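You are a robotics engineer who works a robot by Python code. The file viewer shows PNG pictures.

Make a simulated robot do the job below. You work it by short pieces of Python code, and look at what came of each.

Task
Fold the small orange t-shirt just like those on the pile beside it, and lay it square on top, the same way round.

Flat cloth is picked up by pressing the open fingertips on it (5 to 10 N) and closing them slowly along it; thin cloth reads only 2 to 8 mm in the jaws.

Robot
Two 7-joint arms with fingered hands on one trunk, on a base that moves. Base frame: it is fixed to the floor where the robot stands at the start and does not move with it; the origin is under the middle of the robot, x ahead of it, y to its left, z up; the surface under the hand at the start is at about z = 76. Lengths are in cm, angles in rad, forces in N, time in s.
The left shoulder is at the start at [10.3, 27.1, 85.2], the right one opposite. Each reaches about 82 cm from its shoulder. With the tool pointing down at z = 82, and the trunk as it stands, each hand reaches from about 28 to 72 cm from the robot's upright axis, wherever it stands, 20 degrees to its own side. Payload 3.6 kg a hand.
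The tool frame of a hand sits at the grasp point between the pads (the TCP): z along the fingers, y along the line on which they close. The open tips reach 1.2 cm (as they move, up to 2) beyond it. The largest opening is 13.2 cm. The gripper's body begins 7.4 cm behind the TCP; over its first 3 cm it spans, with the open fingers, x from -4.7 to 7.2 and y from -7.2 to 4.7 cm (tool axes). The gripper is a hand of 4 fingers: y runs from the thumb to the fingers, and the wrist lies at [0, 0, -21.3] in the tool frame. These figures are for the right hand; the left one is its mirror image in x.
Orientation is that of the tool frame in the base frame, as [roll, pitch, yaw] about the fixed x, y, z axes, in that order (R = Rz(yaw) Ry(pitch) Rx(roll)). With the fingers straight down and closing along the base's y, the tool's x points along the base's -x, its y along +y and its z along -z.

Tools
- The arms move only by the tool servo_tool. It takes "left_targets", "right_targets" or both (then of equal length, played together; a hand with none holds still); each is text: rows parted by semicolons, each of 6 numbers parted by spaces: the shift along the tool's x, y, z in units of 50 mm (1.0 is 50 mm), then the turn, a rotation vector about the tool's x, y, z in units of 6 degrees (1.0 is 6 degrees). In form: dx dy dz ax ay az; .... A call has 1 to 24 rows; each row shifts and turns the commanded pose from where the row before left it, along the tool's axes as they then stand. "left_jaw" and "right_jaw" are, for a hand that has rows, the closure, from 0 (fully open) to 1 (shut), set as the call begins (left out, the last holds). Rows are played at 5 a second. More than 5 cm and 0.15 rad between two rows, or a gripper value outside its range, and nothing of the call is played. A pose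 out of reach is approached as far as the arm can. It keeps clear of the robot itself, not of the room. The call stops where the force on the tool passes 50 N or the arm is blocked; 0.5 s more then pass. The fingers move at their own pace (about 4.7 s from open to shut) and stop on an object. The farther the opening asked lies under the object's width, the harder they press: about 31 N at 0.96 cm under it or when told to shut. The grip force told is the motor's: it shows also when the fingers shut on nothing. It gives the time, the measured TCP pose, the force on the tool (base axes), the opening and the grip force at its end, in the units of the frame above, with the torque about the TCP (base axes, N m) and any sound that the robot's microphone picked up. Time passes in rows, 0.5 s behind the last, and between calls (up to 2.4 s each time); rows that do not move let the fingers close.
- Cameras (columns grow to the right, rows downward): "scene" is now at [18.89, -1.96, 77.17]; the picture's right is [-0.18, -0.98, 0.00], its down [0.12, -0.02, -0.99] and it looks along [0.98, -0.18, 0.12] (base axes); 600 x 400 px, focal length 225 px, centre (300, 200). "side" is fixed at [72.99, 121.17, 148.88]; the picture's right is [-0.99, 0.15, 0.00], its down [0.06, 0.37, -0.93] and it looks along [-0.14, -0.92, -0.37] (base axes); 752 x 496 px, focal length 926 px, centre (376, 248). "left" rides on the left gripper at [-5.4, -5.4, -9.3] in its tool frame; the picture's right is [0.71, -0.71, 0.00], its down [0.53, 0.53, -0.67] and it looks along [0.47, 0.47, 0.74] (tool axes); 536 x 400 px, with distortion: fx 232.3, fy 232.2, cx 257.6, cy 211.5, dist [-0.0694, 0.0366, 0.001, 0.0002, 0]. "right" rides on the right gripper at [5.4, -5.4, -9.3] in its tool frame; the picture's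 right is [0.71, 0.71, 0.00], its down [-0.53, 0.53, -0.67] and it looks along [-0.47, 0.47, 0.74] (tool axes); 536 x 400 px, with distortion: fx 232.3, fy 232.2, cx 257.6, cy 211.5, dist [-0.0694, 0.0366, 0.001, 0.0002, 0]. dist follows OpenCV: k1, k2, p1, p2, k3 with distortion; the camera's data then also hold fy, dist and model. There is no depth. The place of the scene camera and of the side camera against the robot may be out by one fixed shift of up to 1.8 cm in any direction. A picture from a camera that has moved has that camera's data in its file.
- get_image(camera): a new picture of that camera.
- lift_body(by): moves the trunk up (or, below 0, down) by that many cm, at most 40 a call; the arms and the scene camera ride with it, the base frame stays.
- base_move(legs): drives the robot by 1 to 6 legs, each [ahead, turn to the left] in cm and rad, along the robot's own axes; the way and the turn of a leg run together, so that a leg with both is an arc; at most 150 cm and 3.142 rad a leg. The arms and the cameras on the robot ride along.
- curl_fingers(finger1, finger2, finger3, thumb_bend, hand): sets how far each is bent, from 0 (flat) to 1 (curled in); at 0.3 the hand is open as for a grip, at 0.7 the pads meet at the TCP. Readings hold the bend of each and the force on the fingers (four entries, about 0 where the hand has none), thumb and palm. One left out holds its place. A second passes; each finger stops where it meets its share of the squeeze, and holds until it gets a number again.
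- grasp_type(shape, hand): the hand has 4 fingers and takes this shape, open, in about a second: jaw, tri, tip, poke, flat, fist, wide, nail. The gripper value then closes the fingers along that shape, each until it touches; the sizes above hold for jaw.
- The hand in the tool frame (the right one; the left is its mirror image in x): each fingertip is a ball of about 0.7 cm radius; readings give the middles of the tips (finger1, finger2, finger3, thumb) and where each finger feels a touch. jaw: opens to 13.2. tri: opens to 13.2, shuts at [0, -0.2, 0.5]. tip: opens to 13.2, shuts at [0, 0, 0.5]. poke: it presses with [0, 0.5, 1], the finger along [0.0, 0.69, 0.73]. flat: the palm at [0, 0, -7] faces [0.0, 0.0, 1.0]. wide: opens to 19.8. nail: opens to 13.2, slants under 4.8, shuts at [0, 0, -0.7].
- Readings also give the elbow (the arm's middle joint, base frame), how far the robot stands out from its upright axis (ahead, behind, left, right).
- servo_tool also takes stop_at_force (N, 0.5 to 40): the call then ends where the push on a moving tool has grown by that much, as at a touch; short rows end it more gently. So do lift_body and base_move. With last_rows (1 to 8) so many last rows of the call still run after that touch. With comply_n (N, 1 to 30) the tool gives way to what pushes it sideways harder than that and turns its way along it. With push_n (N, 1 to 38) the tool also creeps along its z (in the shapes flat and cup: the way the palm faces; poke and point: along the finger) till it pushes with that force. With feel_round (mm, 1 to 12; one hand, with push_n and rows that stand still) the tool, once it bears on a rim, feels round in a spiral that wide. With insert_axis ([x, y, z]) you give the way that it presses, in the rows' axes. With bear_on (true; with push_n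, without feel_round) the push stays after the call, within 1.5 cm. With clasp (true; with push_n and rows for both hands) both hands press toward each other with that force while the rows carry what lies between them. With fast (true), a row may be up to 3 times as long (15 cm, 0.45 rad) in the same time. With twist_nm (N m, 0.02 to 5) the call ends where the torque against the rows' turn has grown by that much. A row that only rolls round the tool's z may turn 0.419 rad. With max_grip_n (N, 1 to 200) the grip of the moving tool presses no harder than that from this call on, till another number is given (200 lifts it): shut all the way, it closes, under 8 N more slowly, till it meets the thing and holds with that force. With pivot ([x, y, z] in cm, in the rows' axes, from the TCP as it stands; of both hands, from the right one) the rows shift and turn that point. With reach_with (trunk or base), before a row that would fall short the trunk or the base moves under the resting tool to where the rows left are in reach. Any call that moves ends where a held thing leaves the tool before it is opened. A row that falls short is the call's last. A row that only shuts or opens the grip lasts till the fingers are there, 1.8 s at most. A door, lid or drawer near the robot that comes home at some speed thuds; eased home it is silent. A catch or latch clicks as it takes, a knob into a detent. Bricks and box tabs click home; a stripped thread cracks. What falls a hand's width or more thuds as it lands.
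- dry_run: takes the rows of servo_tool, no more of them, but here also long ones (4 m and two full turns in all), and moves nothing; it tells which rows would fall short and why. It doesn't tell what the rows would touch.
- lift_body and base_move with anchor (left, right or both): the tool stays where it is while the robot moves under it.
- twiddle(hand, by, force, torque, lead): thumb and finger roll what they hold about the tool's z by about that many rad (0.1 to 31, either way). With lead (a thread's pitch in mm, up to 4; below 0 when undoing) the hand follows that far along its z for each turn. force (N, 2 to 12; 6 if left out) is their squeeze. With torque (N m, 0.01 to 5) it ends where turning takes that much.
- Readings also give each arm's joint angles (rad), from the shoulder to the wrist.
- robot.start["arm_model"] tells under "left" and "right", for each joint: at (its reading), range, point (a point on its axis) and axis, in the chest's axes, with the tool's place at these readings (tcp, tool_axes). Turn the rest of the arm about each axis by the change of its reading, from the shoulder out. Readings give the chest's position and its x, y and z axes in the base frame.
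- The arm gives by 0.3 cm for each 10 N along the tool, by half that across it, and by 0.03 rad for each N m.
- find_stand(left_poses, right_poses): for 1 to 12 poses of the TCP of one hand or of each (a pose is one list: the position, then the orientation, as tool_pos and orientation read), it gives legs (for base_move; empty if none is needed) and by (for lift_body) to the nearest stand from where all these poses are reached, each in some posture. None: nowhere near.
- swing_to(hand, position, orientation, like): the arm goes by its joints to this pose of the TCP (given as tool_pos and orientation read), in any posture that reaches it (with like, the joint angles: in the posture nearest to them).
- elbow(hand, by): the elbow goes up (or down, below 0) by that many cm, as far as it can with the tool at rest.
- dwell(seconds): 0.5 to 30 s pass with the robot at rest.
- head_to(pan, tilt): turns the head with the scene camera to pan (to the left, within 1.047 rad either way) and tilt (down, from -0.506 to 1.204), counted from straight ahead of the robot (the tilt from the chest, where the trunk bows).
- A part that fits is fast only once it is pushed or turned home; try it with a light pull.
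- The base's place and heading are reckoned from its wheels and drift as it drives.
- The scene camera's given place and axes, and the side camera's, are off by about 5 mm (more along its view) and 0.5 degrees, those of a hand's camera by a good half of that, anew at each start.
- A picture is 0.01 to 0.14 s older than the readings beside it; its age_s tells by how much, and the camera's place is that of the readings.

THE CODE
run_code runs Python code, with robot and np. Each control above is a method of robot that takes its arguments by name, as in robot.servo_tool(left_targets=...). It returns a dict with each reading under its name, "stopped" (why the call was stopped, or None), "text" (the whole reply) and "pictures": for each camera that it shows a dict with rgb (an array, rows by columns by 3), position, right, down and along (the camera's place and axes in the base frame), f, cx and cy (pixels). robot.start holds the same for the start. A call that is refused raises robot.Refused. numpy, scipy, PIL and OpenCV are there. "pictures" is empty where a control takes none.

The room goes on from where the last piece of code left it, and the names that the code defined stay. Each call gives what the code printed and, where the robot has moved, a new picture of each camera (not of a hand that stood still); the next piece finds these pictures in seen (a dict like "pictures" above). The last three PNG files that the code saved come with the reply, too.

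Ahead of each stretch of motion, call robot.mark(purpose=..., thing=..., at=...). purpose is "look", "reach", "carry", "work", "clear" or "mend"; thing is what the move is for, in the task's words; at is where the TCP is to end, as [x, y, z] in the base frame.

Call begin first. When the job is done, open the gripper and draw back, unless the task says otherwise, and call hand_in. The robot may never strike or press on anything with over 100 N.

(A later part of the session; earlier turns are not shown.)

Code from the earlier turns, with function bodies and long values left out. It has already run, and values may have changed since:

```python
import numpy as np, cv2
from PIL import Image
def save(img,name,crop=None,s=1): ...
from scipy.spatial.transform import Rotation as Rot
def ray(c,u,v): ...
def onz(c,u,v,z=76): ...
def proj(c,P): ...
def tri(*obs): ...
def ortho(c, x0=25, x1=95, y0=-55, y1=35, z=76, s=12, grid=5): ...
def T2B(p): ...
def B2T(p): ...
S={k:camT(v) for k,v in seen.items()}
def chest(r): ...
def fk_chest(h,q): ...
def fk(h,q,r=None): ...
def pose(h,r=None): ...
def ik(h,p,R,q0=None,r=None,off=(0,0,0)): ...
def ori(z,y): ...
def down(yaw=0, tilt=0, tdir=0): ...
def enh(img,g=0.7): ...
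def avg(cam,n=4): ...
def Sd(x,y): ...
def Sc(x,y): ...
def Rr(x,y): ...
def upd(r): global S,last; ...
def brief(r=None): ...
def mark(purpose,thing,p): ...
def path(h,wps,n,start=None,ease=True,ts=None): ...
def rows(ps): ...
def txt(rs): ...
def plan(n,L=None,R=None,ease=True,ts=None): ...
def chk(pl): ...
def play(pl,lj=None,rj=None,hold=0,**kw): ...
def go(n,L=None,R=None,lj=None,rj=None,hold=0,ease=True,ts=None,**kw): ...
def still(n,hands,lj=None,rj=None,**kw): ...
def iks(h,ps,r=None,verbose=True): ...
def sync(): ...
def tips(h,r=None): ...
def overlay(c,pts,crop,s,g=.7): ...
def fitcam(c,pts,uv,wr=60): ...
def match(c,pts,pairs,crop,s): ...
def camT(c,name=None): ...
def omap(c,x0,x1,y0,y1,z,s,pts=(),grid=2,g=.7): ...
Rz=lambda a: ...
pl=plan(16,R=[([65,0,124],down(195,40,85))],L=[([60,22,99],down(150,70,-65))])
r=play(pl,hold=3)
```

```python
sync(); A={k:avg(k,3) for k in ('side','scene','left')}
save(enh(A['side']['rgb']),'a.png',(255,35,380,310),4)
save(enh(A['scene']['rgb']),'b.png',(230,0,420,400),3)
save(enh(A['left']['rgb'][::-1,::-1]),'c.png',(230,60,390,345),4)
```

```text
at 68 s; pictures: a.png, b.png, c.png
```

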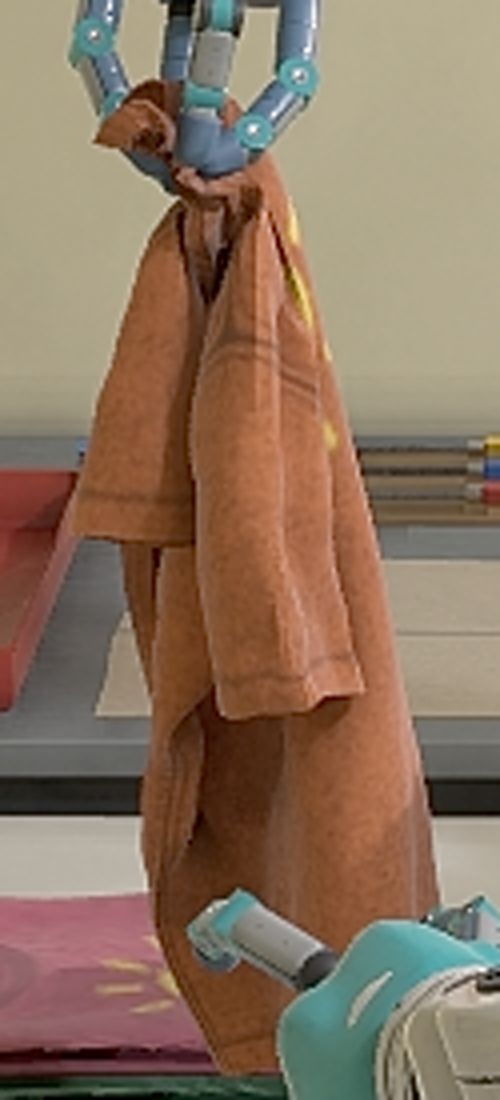

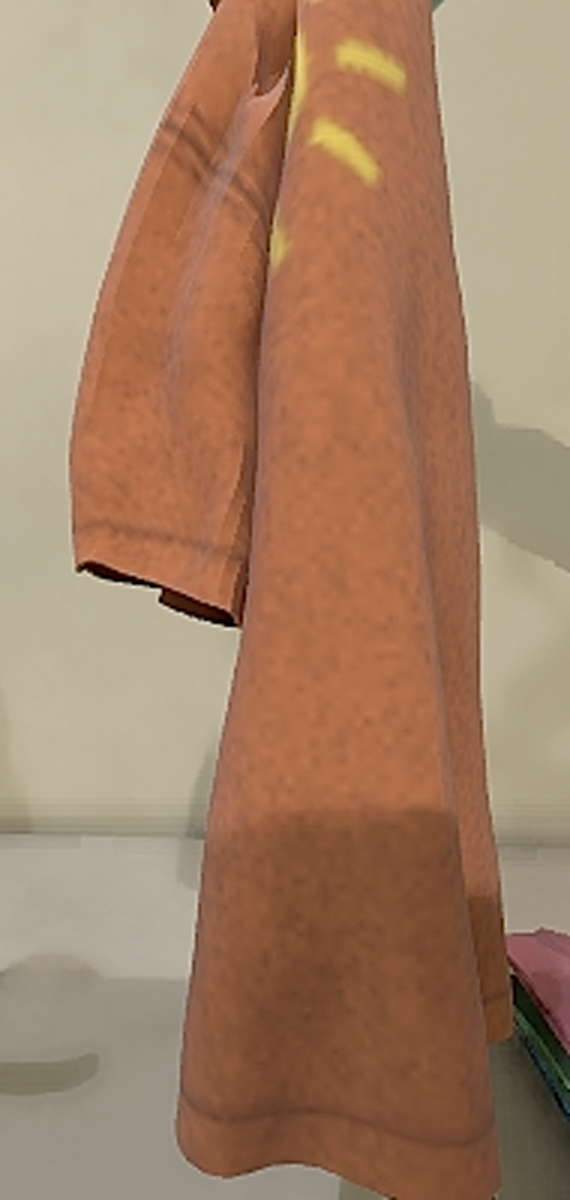

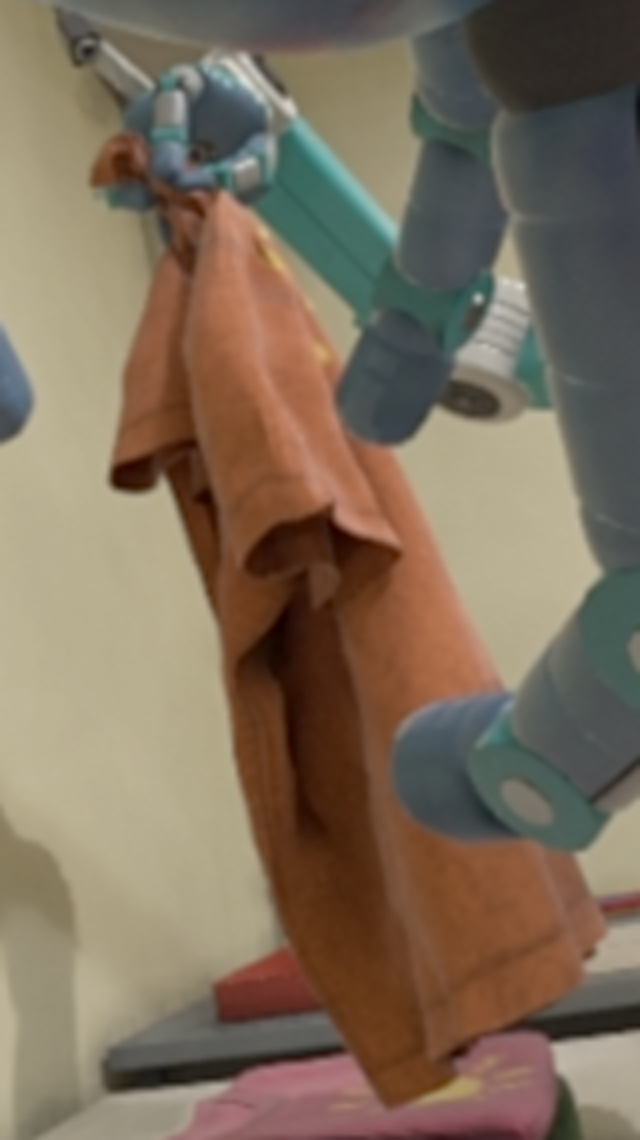

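```python
def Z(c,x0,y0,s,flip=False):
    if flip: return lambda x,y:(c,c['rgb'].shape[1]-1-(x0+x/s-.5),c['rgb'].shape[0]-1-(y0+y/s-.5))
    return lambda x,y:(c,x0+x/s-.5,y0+y/s-.5)
sd=Z(A['side'],255,35,4);sc=Z(A['scene'],230,0,3);lf=Z(A['left'],230,60,4,True)
print('notch',tri(sc(78,568),lf(330,505)),tri(sd(310,705),lf(330,505)),tri(sd(310,705),sc(78,568)))
print('near end',tri(sc(243,625),lf(400,550)),tri(sd(362,695),lf(400,550)),tri(sd(362,695),sc(243,625)))
print('far end',tri(sd(225,718),lf(245,570)))
print('spike',tri(sc(163,603),lf(320,605)))
print('other cuff',tri(sd(75,535),lf(112,485)))
print('armhole',tri(sd(272,350),sc(165,125)))
print('hem',tri(sc(180,1160),lf(430,1060)),tri(sd(230,1070),lf(385,1105)))
```

```text
notch (array([ 60.65,   5.55, 105.02]), [0.16, 0.16]) (array([ 60.62,   5.39, 105.25]), [0.05, 0.05]) (array([ 60.55,   5.4 , 105.05]), [0.2, 0.2])
near end (array([ 59.23,   0.85, 103.98]), [0.55, 0.55]) (array([ 59.04,   1.66, 104.32]), [0.2, 0.2]) (array([ 58.86,   0.61, 103.73]), [0.24, 0.24])
far end (array([ 63.94,   4.25, 104.33]), [0.16, 0.16])
spike (array([ 62.17,   3.08, 103.28]), [0.47, 0.47])
other cuff (array([ 69.55,   0.95, 110.37]), [0.18, 0.18])
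armhole (array([ 61.78,   3.12, 117.77]), [0.16, 0.16])
hem (array([61.06,  2.34, 87.96]), [1.35, 1.35]) (array([64.81, -3.21, 86.61]), [0.06, 0.06])
at 68 s; pictures: none, as the robot has not moved
```

```python
RL=down(155,78,-70)
mark('reach','hanging sleeve of the orange t-shirt',[61.3,3.7,106.8])
pl=plan(14,L=[([58.6,12,107.5],RL),([61.3,3.7,106.8],RL)]); chk(pl)
r=play(pl,lj=0.42)
```

```text
left n 14 max step cm 1.90 rad 0.033
every row is in reach
left fingertips at the last pose, as now bent (base frame): [[58.1, -6.7, 103.6], [58.4, -7.8, 109.6], [64.5, -6.7, 109.7], [64.2, -5.4, 103.7]]
t=71.0 stopped=None
 left p=[ 61.4    3.66 106.8 ] z=[ 0.34 -0.92 -0.21] y=[-0.61 -0.39  0.69] F=[ 0.1  0.2 -0.1] open=7.61 grip=0.0 ff=[0.0, 0.0, 0.0, 0.1, 0.0, 0.1]
 right p=[6.4980e+01 5.0000e-02 1.2401e+02] z=[ 0.06  0.64 -0.76] y=[ 0.28 -0.75 -0.61] F=[ 0.5  0.1 -0.7] open=0.94 grip=25.2 ff=[0.0, 0.1, 0.1, 0.1, 0.0, 0.0]
at 71 s; pictures: scene, left, side
```

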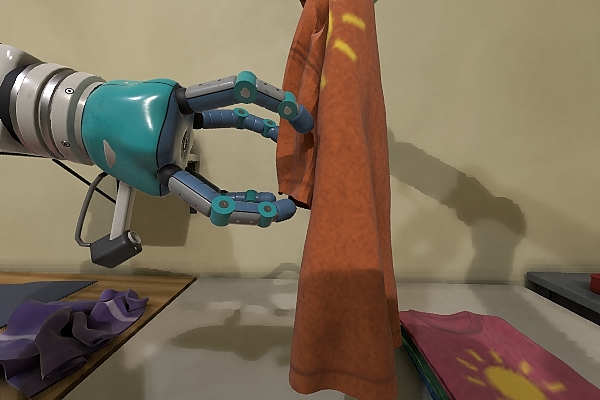

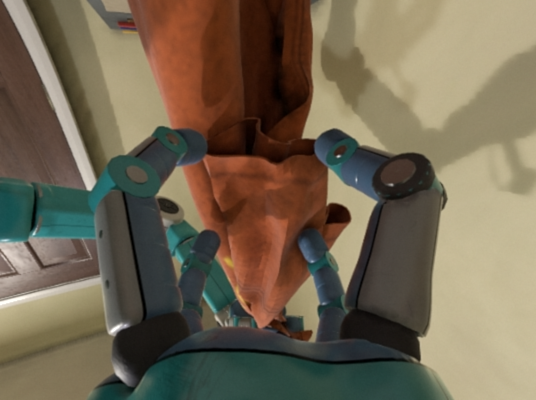

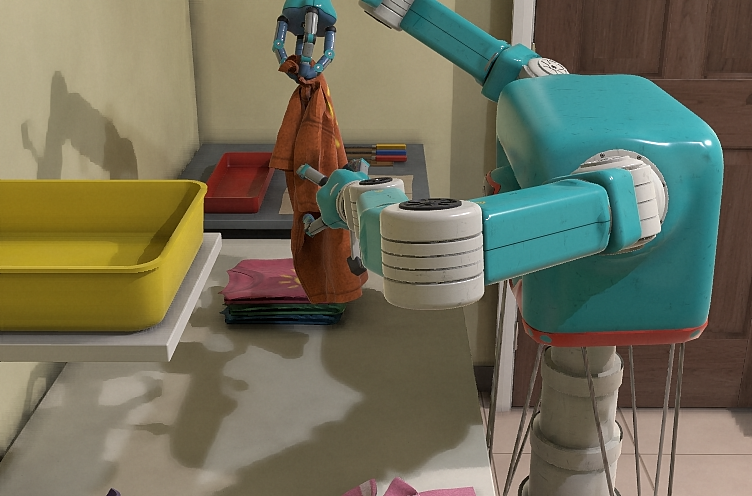

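```python
mark('work','grip the sleeve of the orange t-shirt',[61.6,3.1,106.8])
r=go(4,L=[([61.6,3.1,106.9],None)],lj=1,hold=12,max_grip_n=25)
print(r['left_fingertips'])
```

```text
t=74.8 stopped=None
 left p=[ 61.63   3.09 106.88] z=[ 0.34 -0.92 -0.21] y=[-0.61 -0.39  0.69] F=[ 0.1  0.  -0.5] open=0.00 grip=24.9 ff=[0.0, 0.1, 0.0, 0.0, 0.0, 0.1]
 right p=[6.501e+01 4.000e-02 1.240e+02] z=[ 0.05  0.64 -0.76] y=[ 0.28 -0.74 -0.61] F=[ 0.5  0.1 -0.7] open=0.94 grip=24.3 ff=[0.0, 0.0, 0.0, 0.0, 0.0, 0.1]
[[-0.82, -0.04, 0.89], [0.03, 1.02, 0.71], [0.74, -0.02, 0.98], [0.0, -0.43, 0.36]]
at 75 s; pictures: scene, left, side
```

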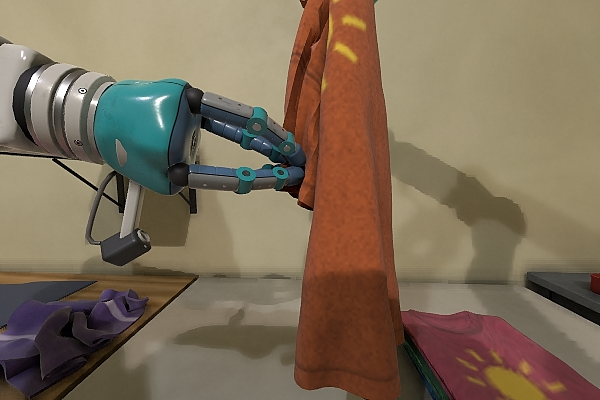

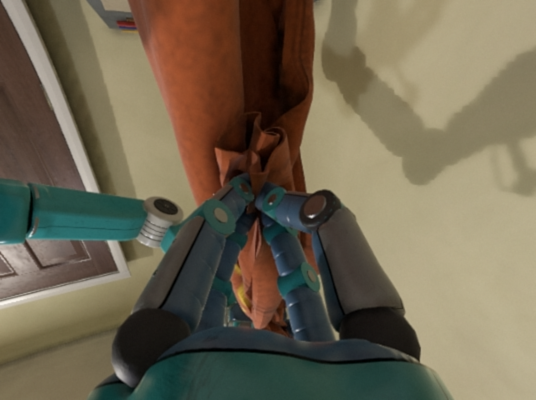

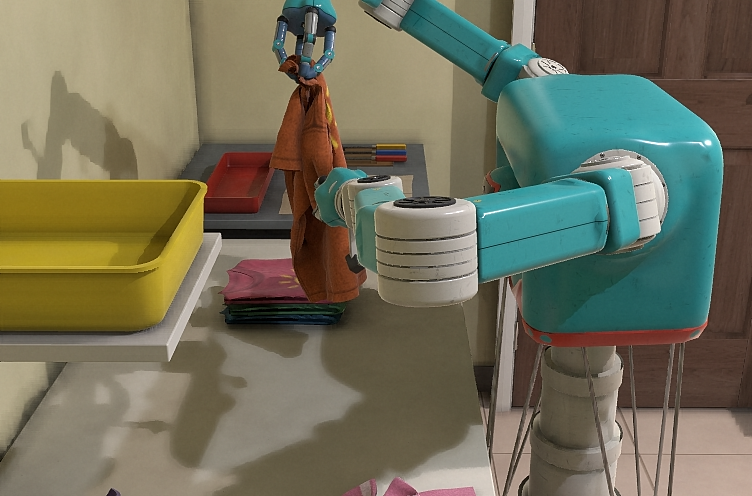

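```python
mark('work','spread the orange t-shirt by its sleeve',[62,14,131])
pl=plan(18,L=[([61,12,113],down(152,68,-70)),([61.5,15.5,122],down(150,56,-70)),([62,14,131],down(150,48,-70))],R=[([65,0,122],down(180,35,70))]); chk(pl)
print([round(np.linalg.norm(a[0]-b[0]),1) for a,b in zip(pl['left'],pl['right'])])
r=play(pl)
```

```text
left n 18 max step cm 2.20 rad 0.045
right n 18 max step cm 0.14 rad 0.019
every row is in reach
left fingertips at the last pose, as now bent (base frame): [[63.0, 3.7, 129.9], [62.8, 3.0, 131.0], [64.1, 3.0, 130.7], [63.7, 4.0, 130.5]]
right fingertips at the last pose, as now bent (base frame): [[65.4, -10.4, 121.8], [64.1, -11.3, 121.1], [63.7, -10.1, 121.6], [64.3, -9.5, 122.1]]
[np.float64(17.7), np.float64(17.5), np.float64(17.3), np.float64(17.1), np.float64(16.9), np.float64(16.7), np.float64(16.5), np.float64(16.3), np.float64(16.1), np.float64(15.9), np.float64(15.9), np.float64(15.9), np.float64(15.9), np.float64(15.9), np.float64(16.0), np.float64(16.2), np.float64(16.5), np.float64(16.7), np.float64(16.9)]
t=79.2 stopped=None
 left p=[ 61.93  13.99 130.89] z=[ 0.25 -0.7  -0.67] y=[-0.57 -0.67  0.48] F=[ 0.  -1.5 -2.1] open=0.00 grip=24.6 ff=[0.0, 0.0, 0.0, 0.1, 0.0, 0.1]
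 right p=[6.5010e+01 1.0000e-02 1.2197e+02] z=[ 0.19  0.54 -0.82] y=[ 0.06 -0.84 -0.54] F=[0.6 1.3 0.5] open=0.94 grip=25.0 ff=[0.0, 0.0, 0.1, 0.0, 0.1, 0.0]
at 79 s; pictures: scene, right, left, side
```

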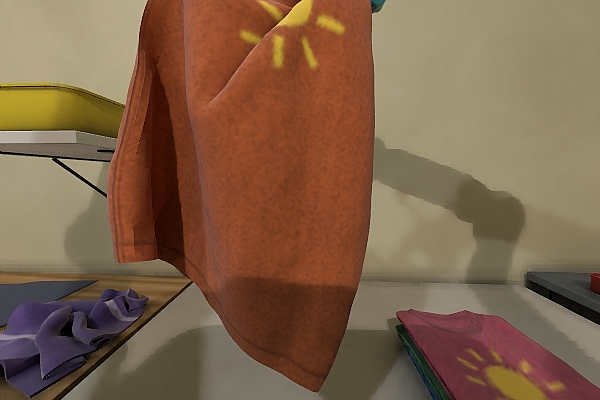

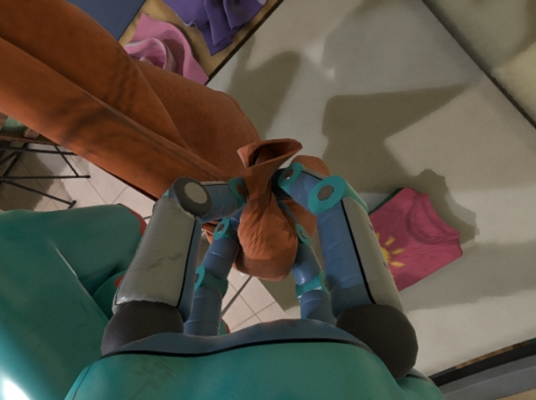

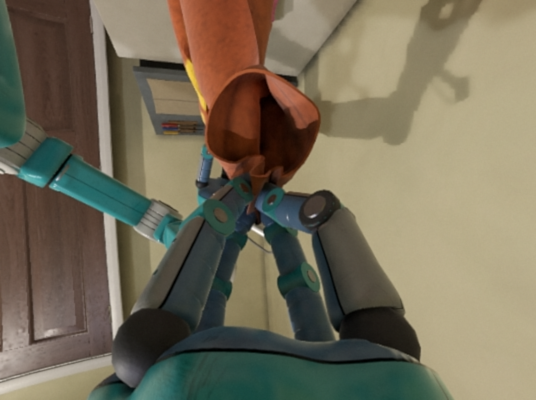

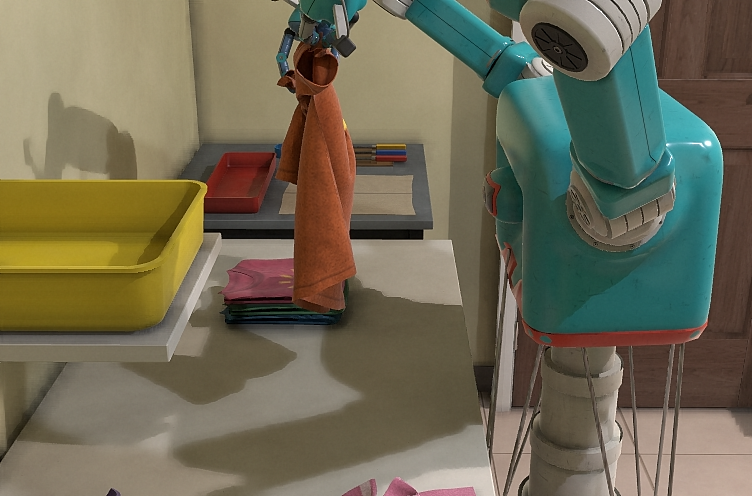

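```python
mark('work','let the collar go to take the other sleeve',[62,-16,120])
r=go(7,L=[([62,13,132],None)],R=[([65,0,122],None)],rj=0.35)
pl=plan(14,L=[([63,11,138],down(150,50,-70))],R=[([64.5,-7,126],down(175,40,70)),([62,-18,118],down(160,55,70))]); chk(pl)
r=play(pl,hold=4)
```

```text
t=81.1 stopped=None
 left p=[ 62.07  13.09 132.16] z=[ 0.25 -0.7  -0.67] y=[-0.58 -0.66  0.48] F=[ 0.  -0.1 -0.9] open=0.00 grip=24.3 ff=[0.1, 0.1, 0.1, 0.1, 0.0, 0.0]
 right p=[ 6.502e+01 -3.000e-02  1.220e+02] z=[ 0.19  0.54 -0.82] y=[ 0.06 -0.84 -0.54] F=[ 0.6 -0.   0. ] open=8.64 grip=0.0 ff=[0.0, 0.0, 0.0, 0.0, 0.0, 0.0]
left n 14 max step cm 0.56 rad 0.003
right n 14 max step cm 1.85 rad 0.052
every row is in reach
left fingertips at the last pose, as now bent (base frame): [[63.4, 0.5, 136.9], [63.3, -0.2, 138.0], [64.4, -0.1, 137.6], [64.2, 0.8, 137.5]]
right fingertips at the last pose, as now bent (base frame): [[62.8, -29.7, 117.8], [57.1, -29.8, 113.7], [54.1, -24.8, 117.8], [59.8, -24.8, 121.8]]
t=84.9 stopped=None
 left p=[ 62.92  10.93 137.94] z=[ 0.26 -0.72 -0.64] y=[-0.58 -0.65  0.49] F=[-0.1 -0.  -0.9] open=0.00 grip=25.1 ff=[0.1, 0.0, 0.0, 0.0, 0.0, 0.1]
 right p=[ 61.87 -17.98 118.  ] z=[ 0.29  0.77 -0.57] y=[-0.2  -0.54 -0.82] F=[ 0.8 -0.1 -0.5] open=8.64 grip=0.0 ff=[0.1, 0.1, 0.1, 0.0, 0.0, 0.0]
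at 85 s; pictures: scene, right, left, side
```

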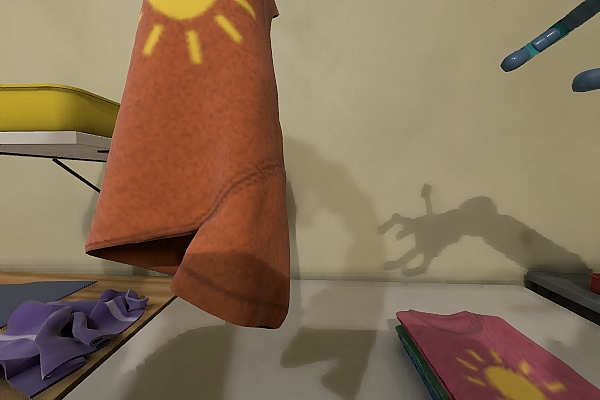

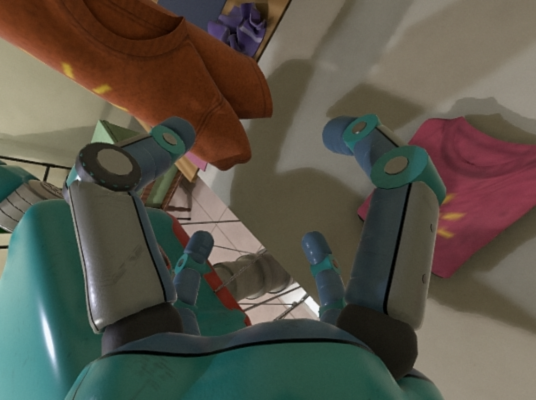

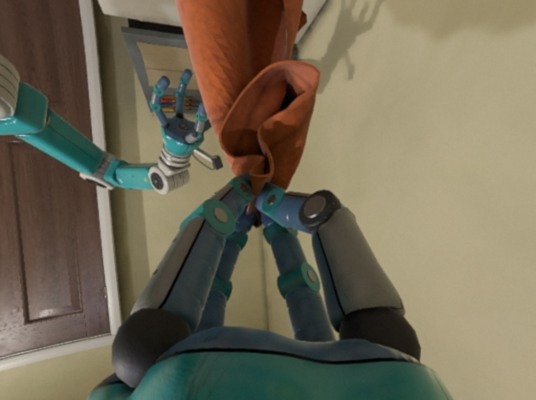

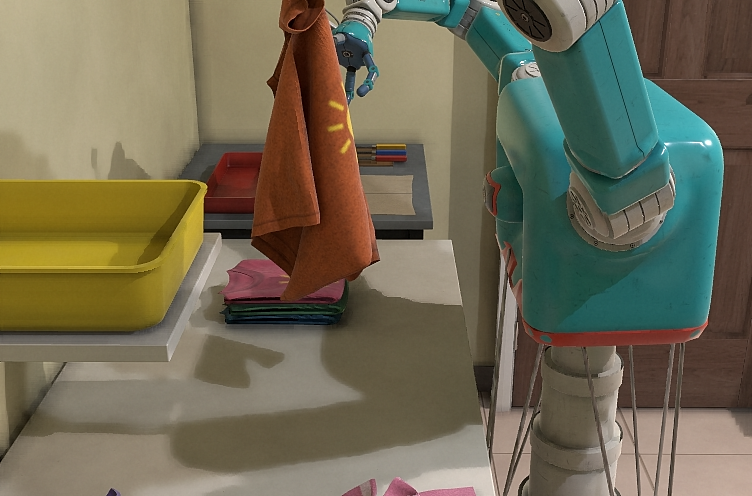

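```python
sync(); A={k:avg(k,3) for k in ('side','scene','right')}
save(enh(A['side']['rgb']),'a.png',(240,150,400,320),6)
save(enh(A['scene']['rgb']),'b.png',(70,120,320,340),4)
save(enh(A['right']['rgb']),'c.png',(90,0,300,190),5)
```

```text
at 88 s; pictures: a.png, b.png, c.png
```

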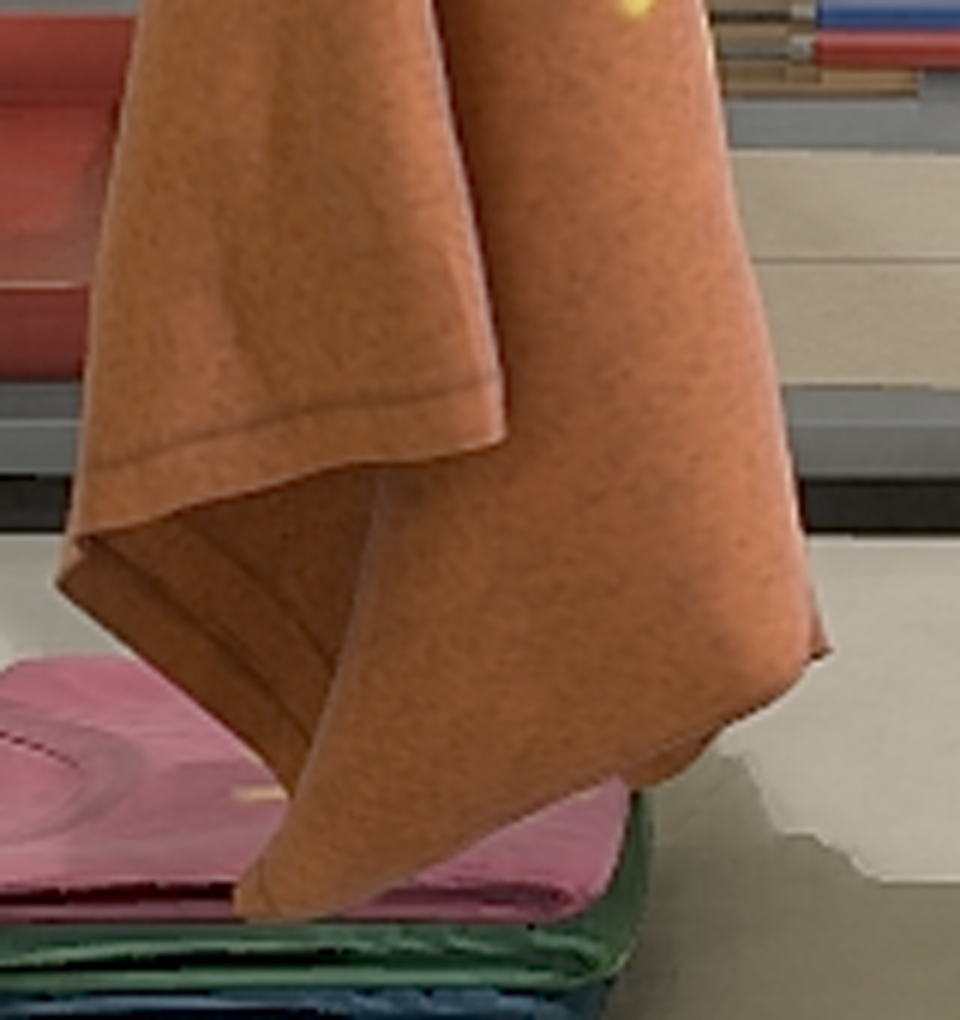

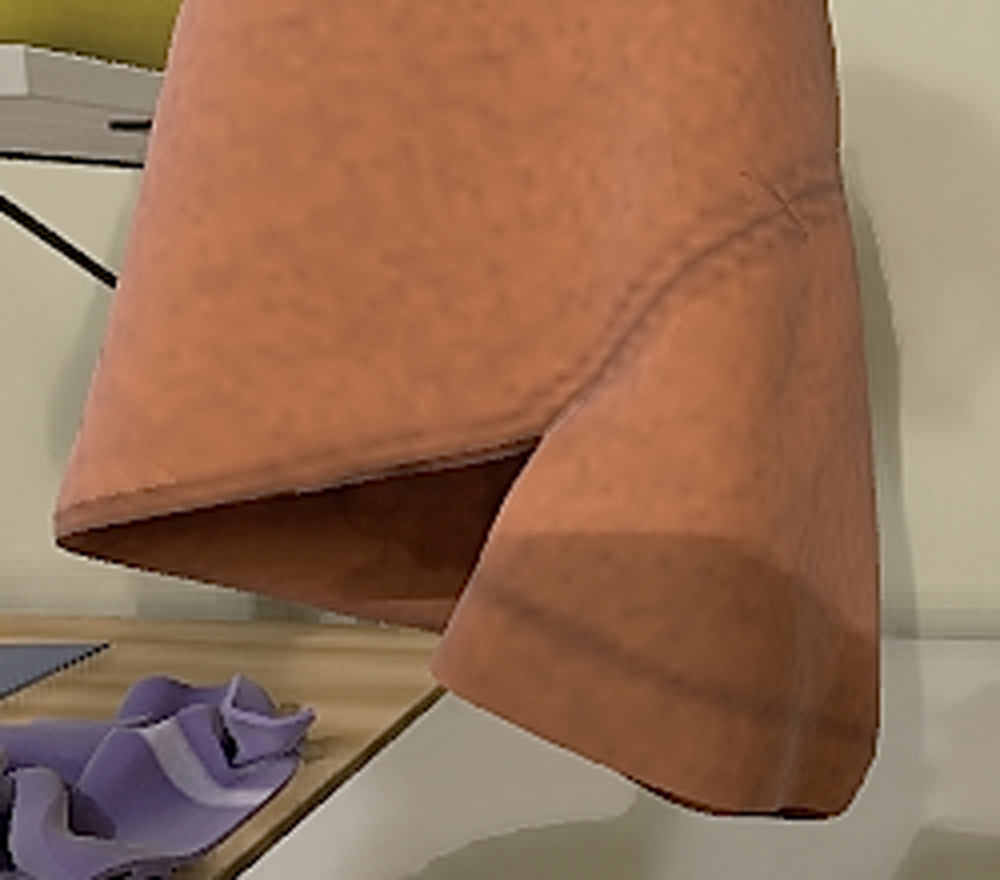

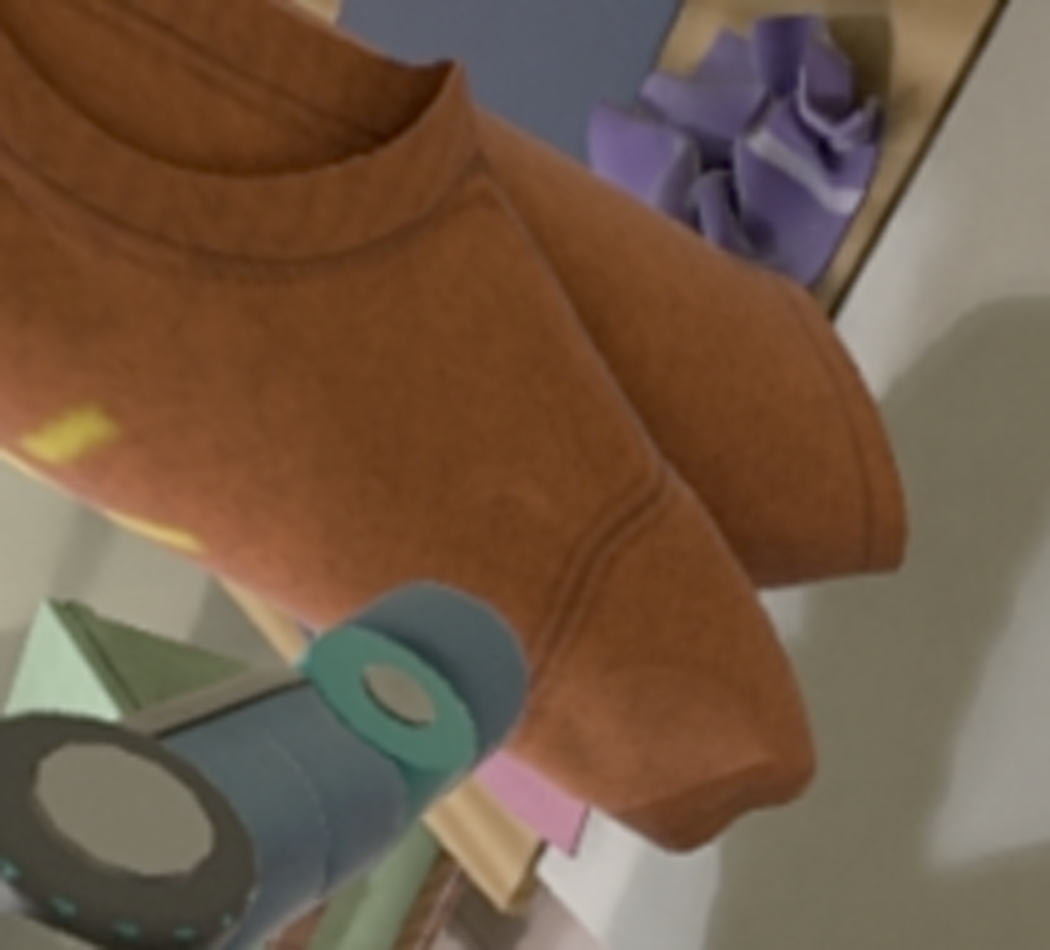

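```python
sd=Z(A['side'],240,150,6);sc=Z(A['scene'],70,120,4);rr=Z(A['right'],90,0,5)
print('shoulder',tri(sc(840,190),rr(662,478)))
print('cuff top',tri(sc(875,765),rr(812,785)),tri(sc(845,815),rr(812,785)))
print('cuff mid',tri(sc(720,815),rr(690,850)),tri(sc(800,815),rr(690,850)))
print('cuff under',tri(sc(432,668),sd(830,655)))
print('hem corner',tri(sd(240,915),rr(900,568)))
print('fold',tri(sc(57,540),sd(800,660)))
pts=[[61,3.5,92],[58,4,92],[64,3.5,92]]
for y in (300,400,500,600,700,780):
    x=np.interp(y,[190,300,400,500,600,700,780],[840,858,868,875,878,878,870]); o,d=ray(*sc(x,y))
    print(y,[ ( (o+d*(u-o[0])/d[0]).round(1), ((proj(A['right'],o+d*(u-o[0])/d[0])[0]-[90,0]+.5)*5).round()) for u in (59,61,63)])
```

```text
shoulder (array([ 65.21,   3.72, 106.61]), [0.52, 0.52])
cuff top (array([59.15,  2.52, 94.89]), [0.14, 0.14]) (array([58.96,  3.18, 93.95]), [0.22, 0.22])
cuff mid (array([54.78,  4.54, 96.59]), [0.1, 0.1]) (array([54.87,  3.59, 96.95]), [0.57, 0.57])
cuff under (array([53.98,  8.69, 99.1 ]), [0.1, 0.1])
hem corner (array([67.95,  7.37, 91.52]), [0.74, 0.74])
fold (array([ 54.4 ,  14.66, 101.11]), [0.25, 0.25])
300 [(array([ 59. ,   2.8, 104.5]), array([611., 710.])), (array([ 61. ,   3. , 104.4]), array([642., 647.])), (array([ 63. ,   3.3, 104.3]), array([674., 583.]))]
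400 [(array([ 59. ,   2.6, 102.5]), array([663., 732.])), (array([ 61. ,   2.8, 102.2]), array([698., 675.])), (array([ 63. ,   3. , 101.8]), array([734., 617.]))]
500 [(array([ 59. ,   2.4, 100.5]), array([710., 752.])), (array([61. ,  2.6, 99.9]), array([749., 699.])), (array([63. ,  2.8, 99.3]), array([788., 647.]))]
600 [(array([59. ,  2.4, 98.4]), array([753., 769.])), (array([61. ,  2.6, 97.6]), array([795., 721.])), (array([63. ,  2.8, 96.8]), array([836., 673.]))]
700 [(array([59. ,  2.4, 96.3]), array([792., 784.])), (array([61. ,  2.5, 95.2]), array([836., 740.])), (array([63. ,  2.7, 94.2]), array([879., 697.]))]
780 [(array([59. ,  2.5, 94.5]), array([818., 794.])), (array([61. ,  2.7, 93.3]), array([864., 752.])), (array([63. ,  2.9, 92. ]), array([907., 712.]))]
at 88 s; pictures: none, as the robot has not moved
```

```python
def oc(h,z,c):
    z=np.array(z,float);z/=np.linalg.norm(z);c=np.array(c,float);c-=z*(c@z);c/=np.linalg.norm(c);w=np.cross(z,c)
    x,y=((c+w),(-c+w)) if h=='right' else ((-c+w),(-c-w))
    return np.stack([x/2**.5,y/2**.5,z],1)
e=np.array([.45,.08,.89]); zt=np.array([-.36,.92,-.12]); zt/=np.linalg.norm(zt)
RR=oc('right',zt,-e); G=np.array([59.7,4.3,97.0])
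mark('reach','other sleeve of the orange t-shirt',G)
pl=plan(22,R=[(G-zt*8,RR)]); chk(pl); iks('right',pl['right'][::2]+[(G,RR)])
```

```text
right n 22 max step cm 1.42 rad 0.148
every row is in reach
right fingertips at the last pose, as now bent (base frame): [[56.6, -13.8, 96.4], [59.6, -12.4, 102.6], [65.8, -11.4, 99.4], [62.8, -12.8, 93.3]]
right max err 0.00 q end [ 1.34  0.77 -1.54  1.69  0.06  0.74  0.88]
at 88 s; pictures: scene, side
```

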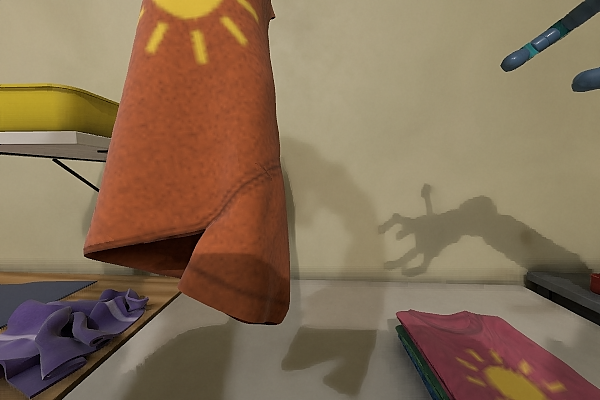

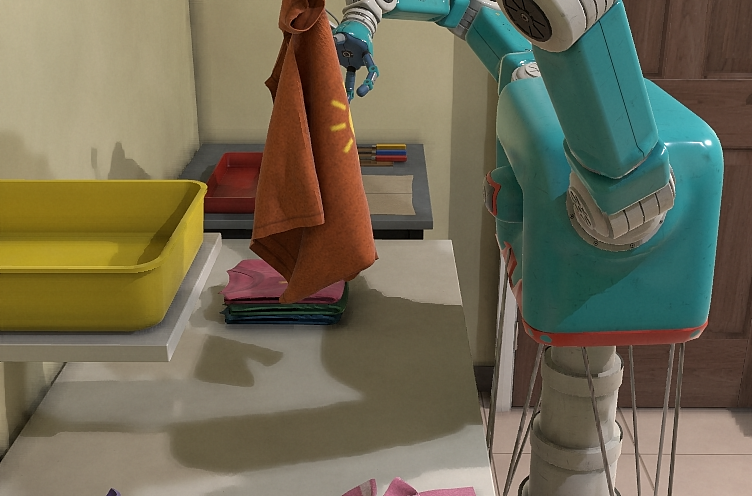

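```python
r=play(pl,rj=0.42)
A={k:S[k] for k in ('side','scene','right')}
save(enh(A['scene']['rgb']),'b.png',(150,140,450,360),3)
save(enh(A['right']['rgb']),'c.png',(130,60,400,330),4)
```

```text
t=92.5 stopped=None
 left p=[ 62.96  10.94 137.94] z=[ 0.26 -0.72 -0.64] y=[-0.58 -0.65  0.49] F=[-0.2 -0.1 -0.8] open=0.00 grip=25.4 ff=[0.0, 0.0, 0.1, 0.0, 0.1, 0.1]
 right p=[62.6  -3.13 97.97] z=[-0.36  0.92 -0.12] y=[-0.32 -0.01  0.95] F=[ 0.5 -0.3 -0.3] open=7.58 grip=0.1 ff=[0.0, 0.0, 0.2, 0.1, 0.0, 0.0]
at 92 s; pictures: scene, right, side, b.png, c.png
```

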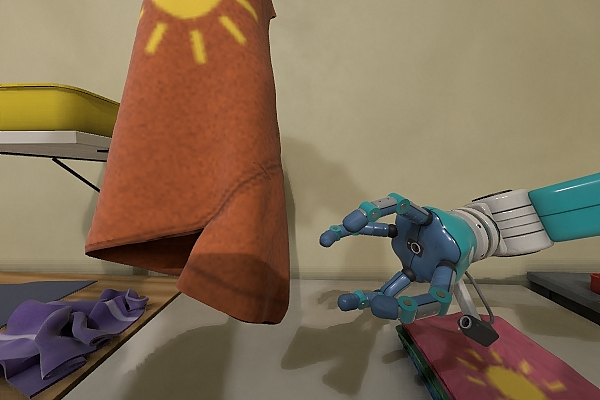

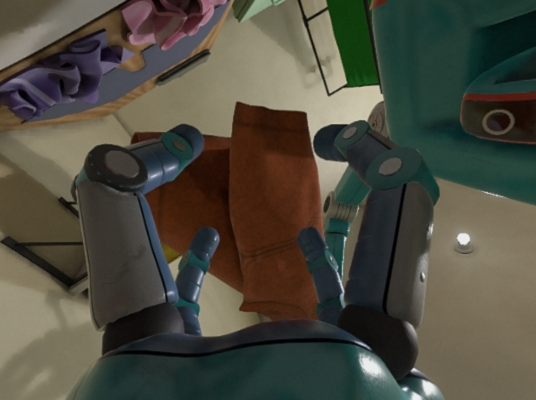

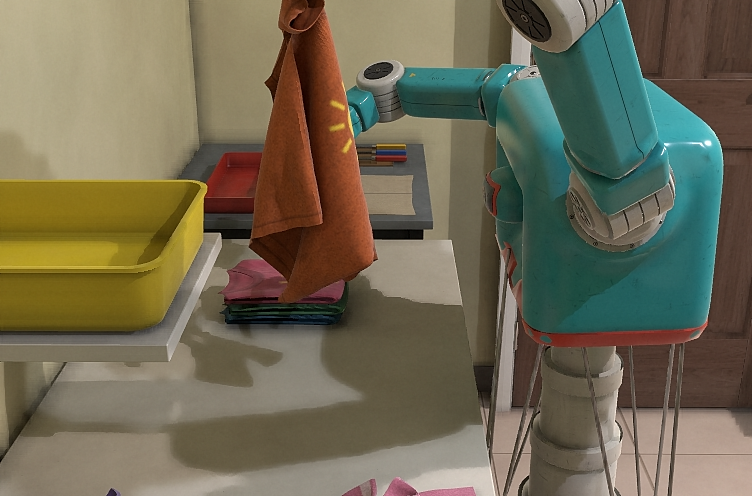

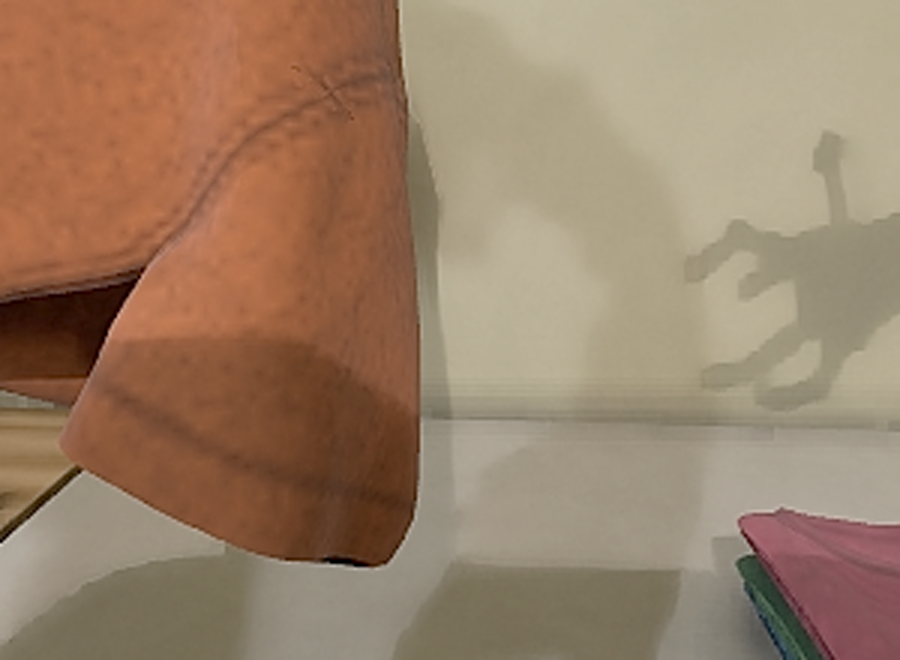

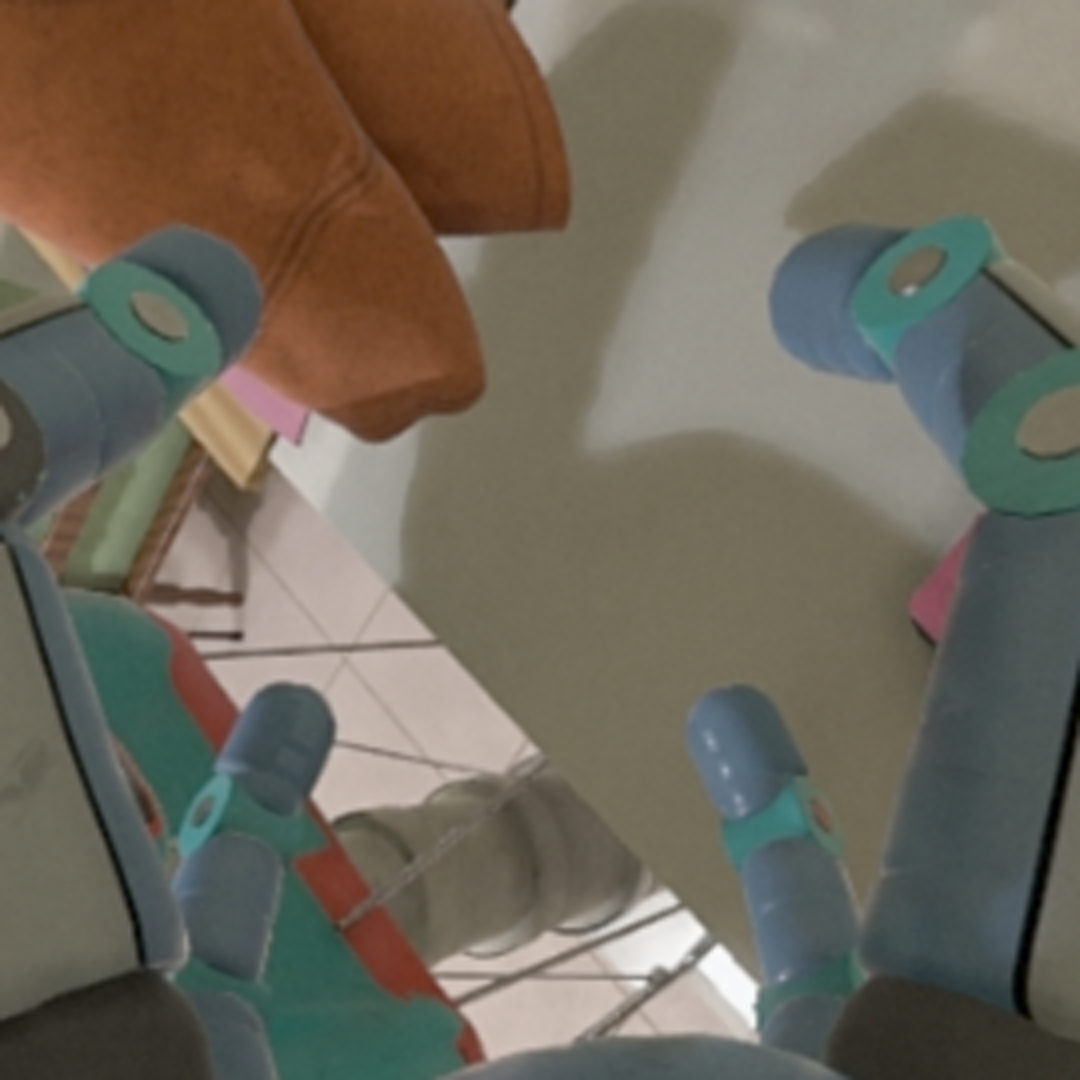

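```python
sync(); A={k:S[k] for k in ('side','scene','right')}
Image.fromarray(overlay(A['scene'],[G,[59.2,2.6,94.7],[65.2,3.7,106.6]],(150,140,400,360),4)).save('b.png')
Image.fromarray(overlay(A['right'],[G,[59.2,2.6,94.7],[65.2,3.7,106.6]],(170,80,370,330),4,.55)).save('c.png')
```

```text
at 92 s; pictures: b.png, c.png
```

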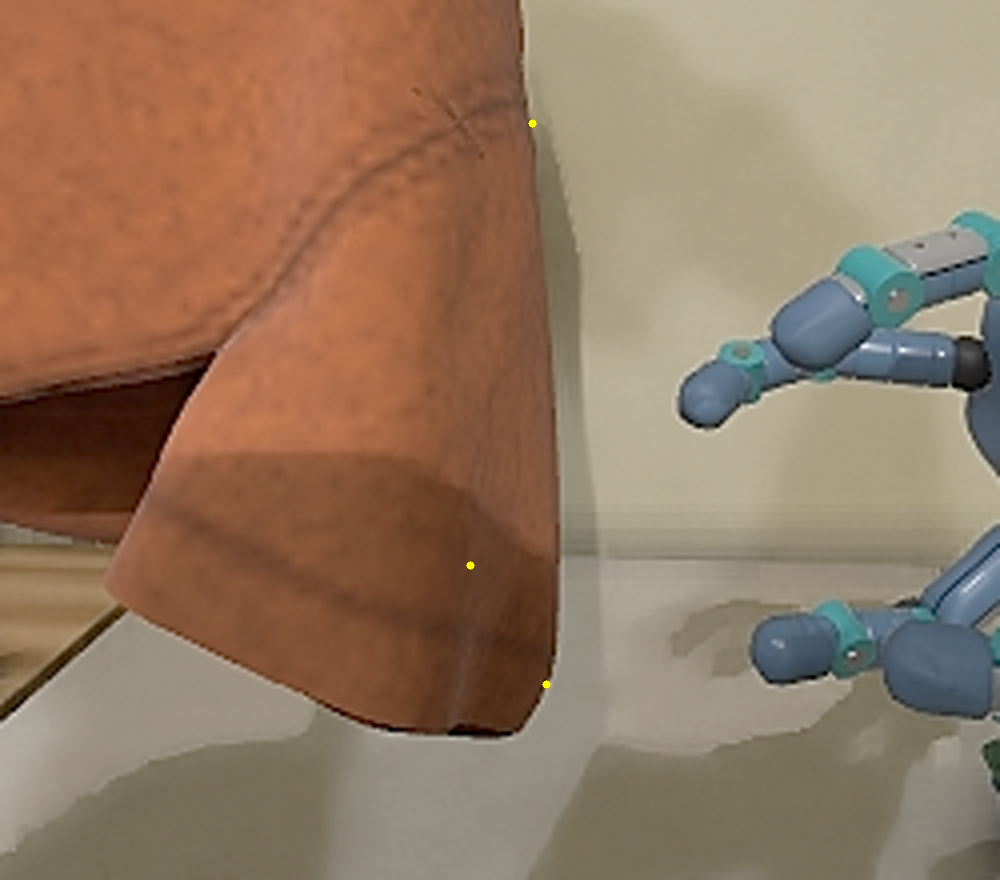

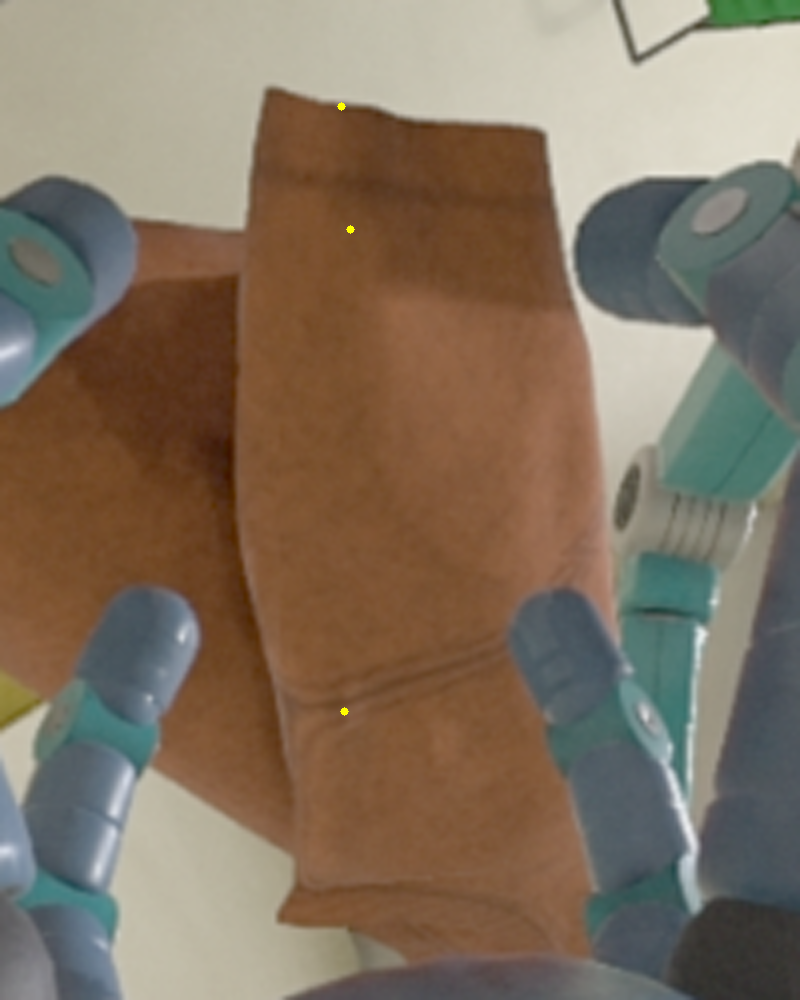

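```python
pL,RLn=pose('left')
mark('reach','other sleeve of the orange t-shirt',[58,0,98])
pl=plan(14,L=[([63,9,138],Rz(-52)@RLn)],R=[([58.5,-2.5,98],None)]); chk(pl)
r=play(pl,hold=8)
```

```text
left n 14 max step cm 0.17 rad 0.081
right n 14 max step cm 0.37 rad 0.000
every row is in reach
left fingertips at the last pose, as now bent (base frame): [[63.0, -0.9, 136.9], [62.4, -1.3, 138.0], [63.2, -2.1, 137.7], [63.7, -1.4, 137.5]]
right fingertips at the last pose, as now bent (base frame): [[53.2, -12.4, 96.6], [55.8, -11.1, 102.2], [61.4, -10.2, 99.3], [58.7, -11.5, 93.7]]
t=96.9 stopped=None
 left p=[ 62.97   9.07 138.02] z=[-0.4  -0.65 -0.64] y=[-0.87  0.05  0.49] F=[-0.1 -0.2 -1.1] open=0.00 grip=25.1 ff=[0.1, 0.1, 0.0, 0.1, 0.0, 0.1]
 right p=[58.46 -2.56 98.02] z=[-0.36  0.92 -0.12] y=[-0.33 -0.01  0.95] F=[ 1.  -0.1 -0.3] open=7.58 grip=0.1 ff=[0.0, 0.0, 0.0, 0.0, 0.1, 0.0]
at 97 s; pictures: scene, right, left, side
```

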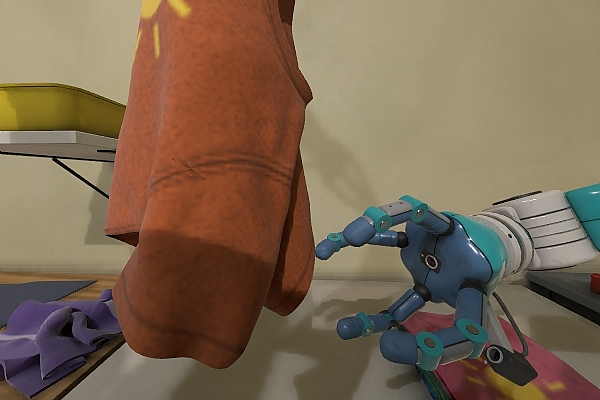

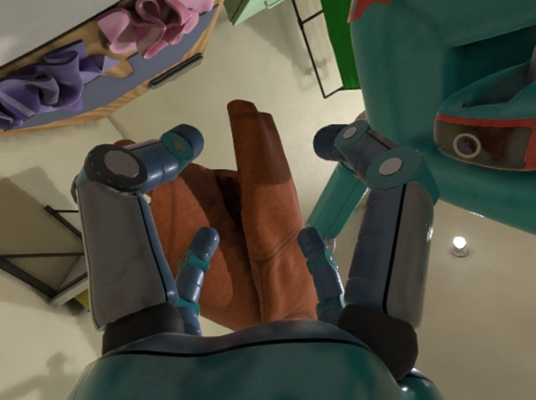

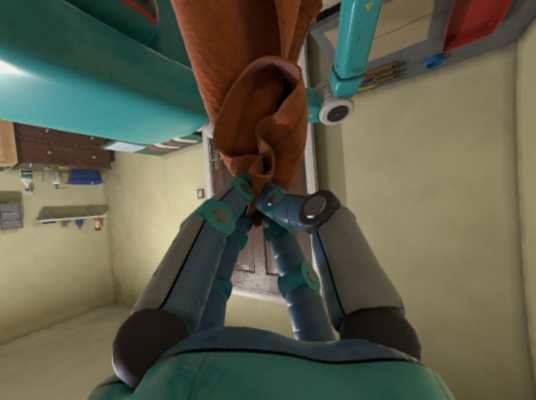

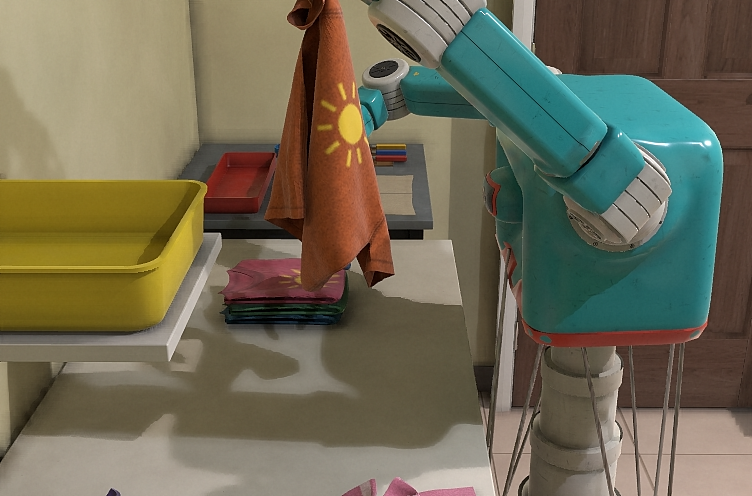

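```python
A={k:avg(k,1) for k in ('side','scene','right')}
sc=Z(A['scene'],0,0,1);rr=Z(A['right'],0,0,1);sd=Z(A['side'],0,0,1)
Image.fromarray(overlay(A['scene'],np.zeros((1,3)),(100,130,330,380),4)).save('b.png')
Image.fromarray(overlay(A['right'],np.zeros((1,3)),(190,80,340,330),4,.55)).save('c.png')
Image.fromarray(overlay(A['side'],np.zeros((1,3)),(320,200,420,310),8,.55)).save('a.png')
```

```text
at 97 s; pictures: b.png, c.png, a.png
```

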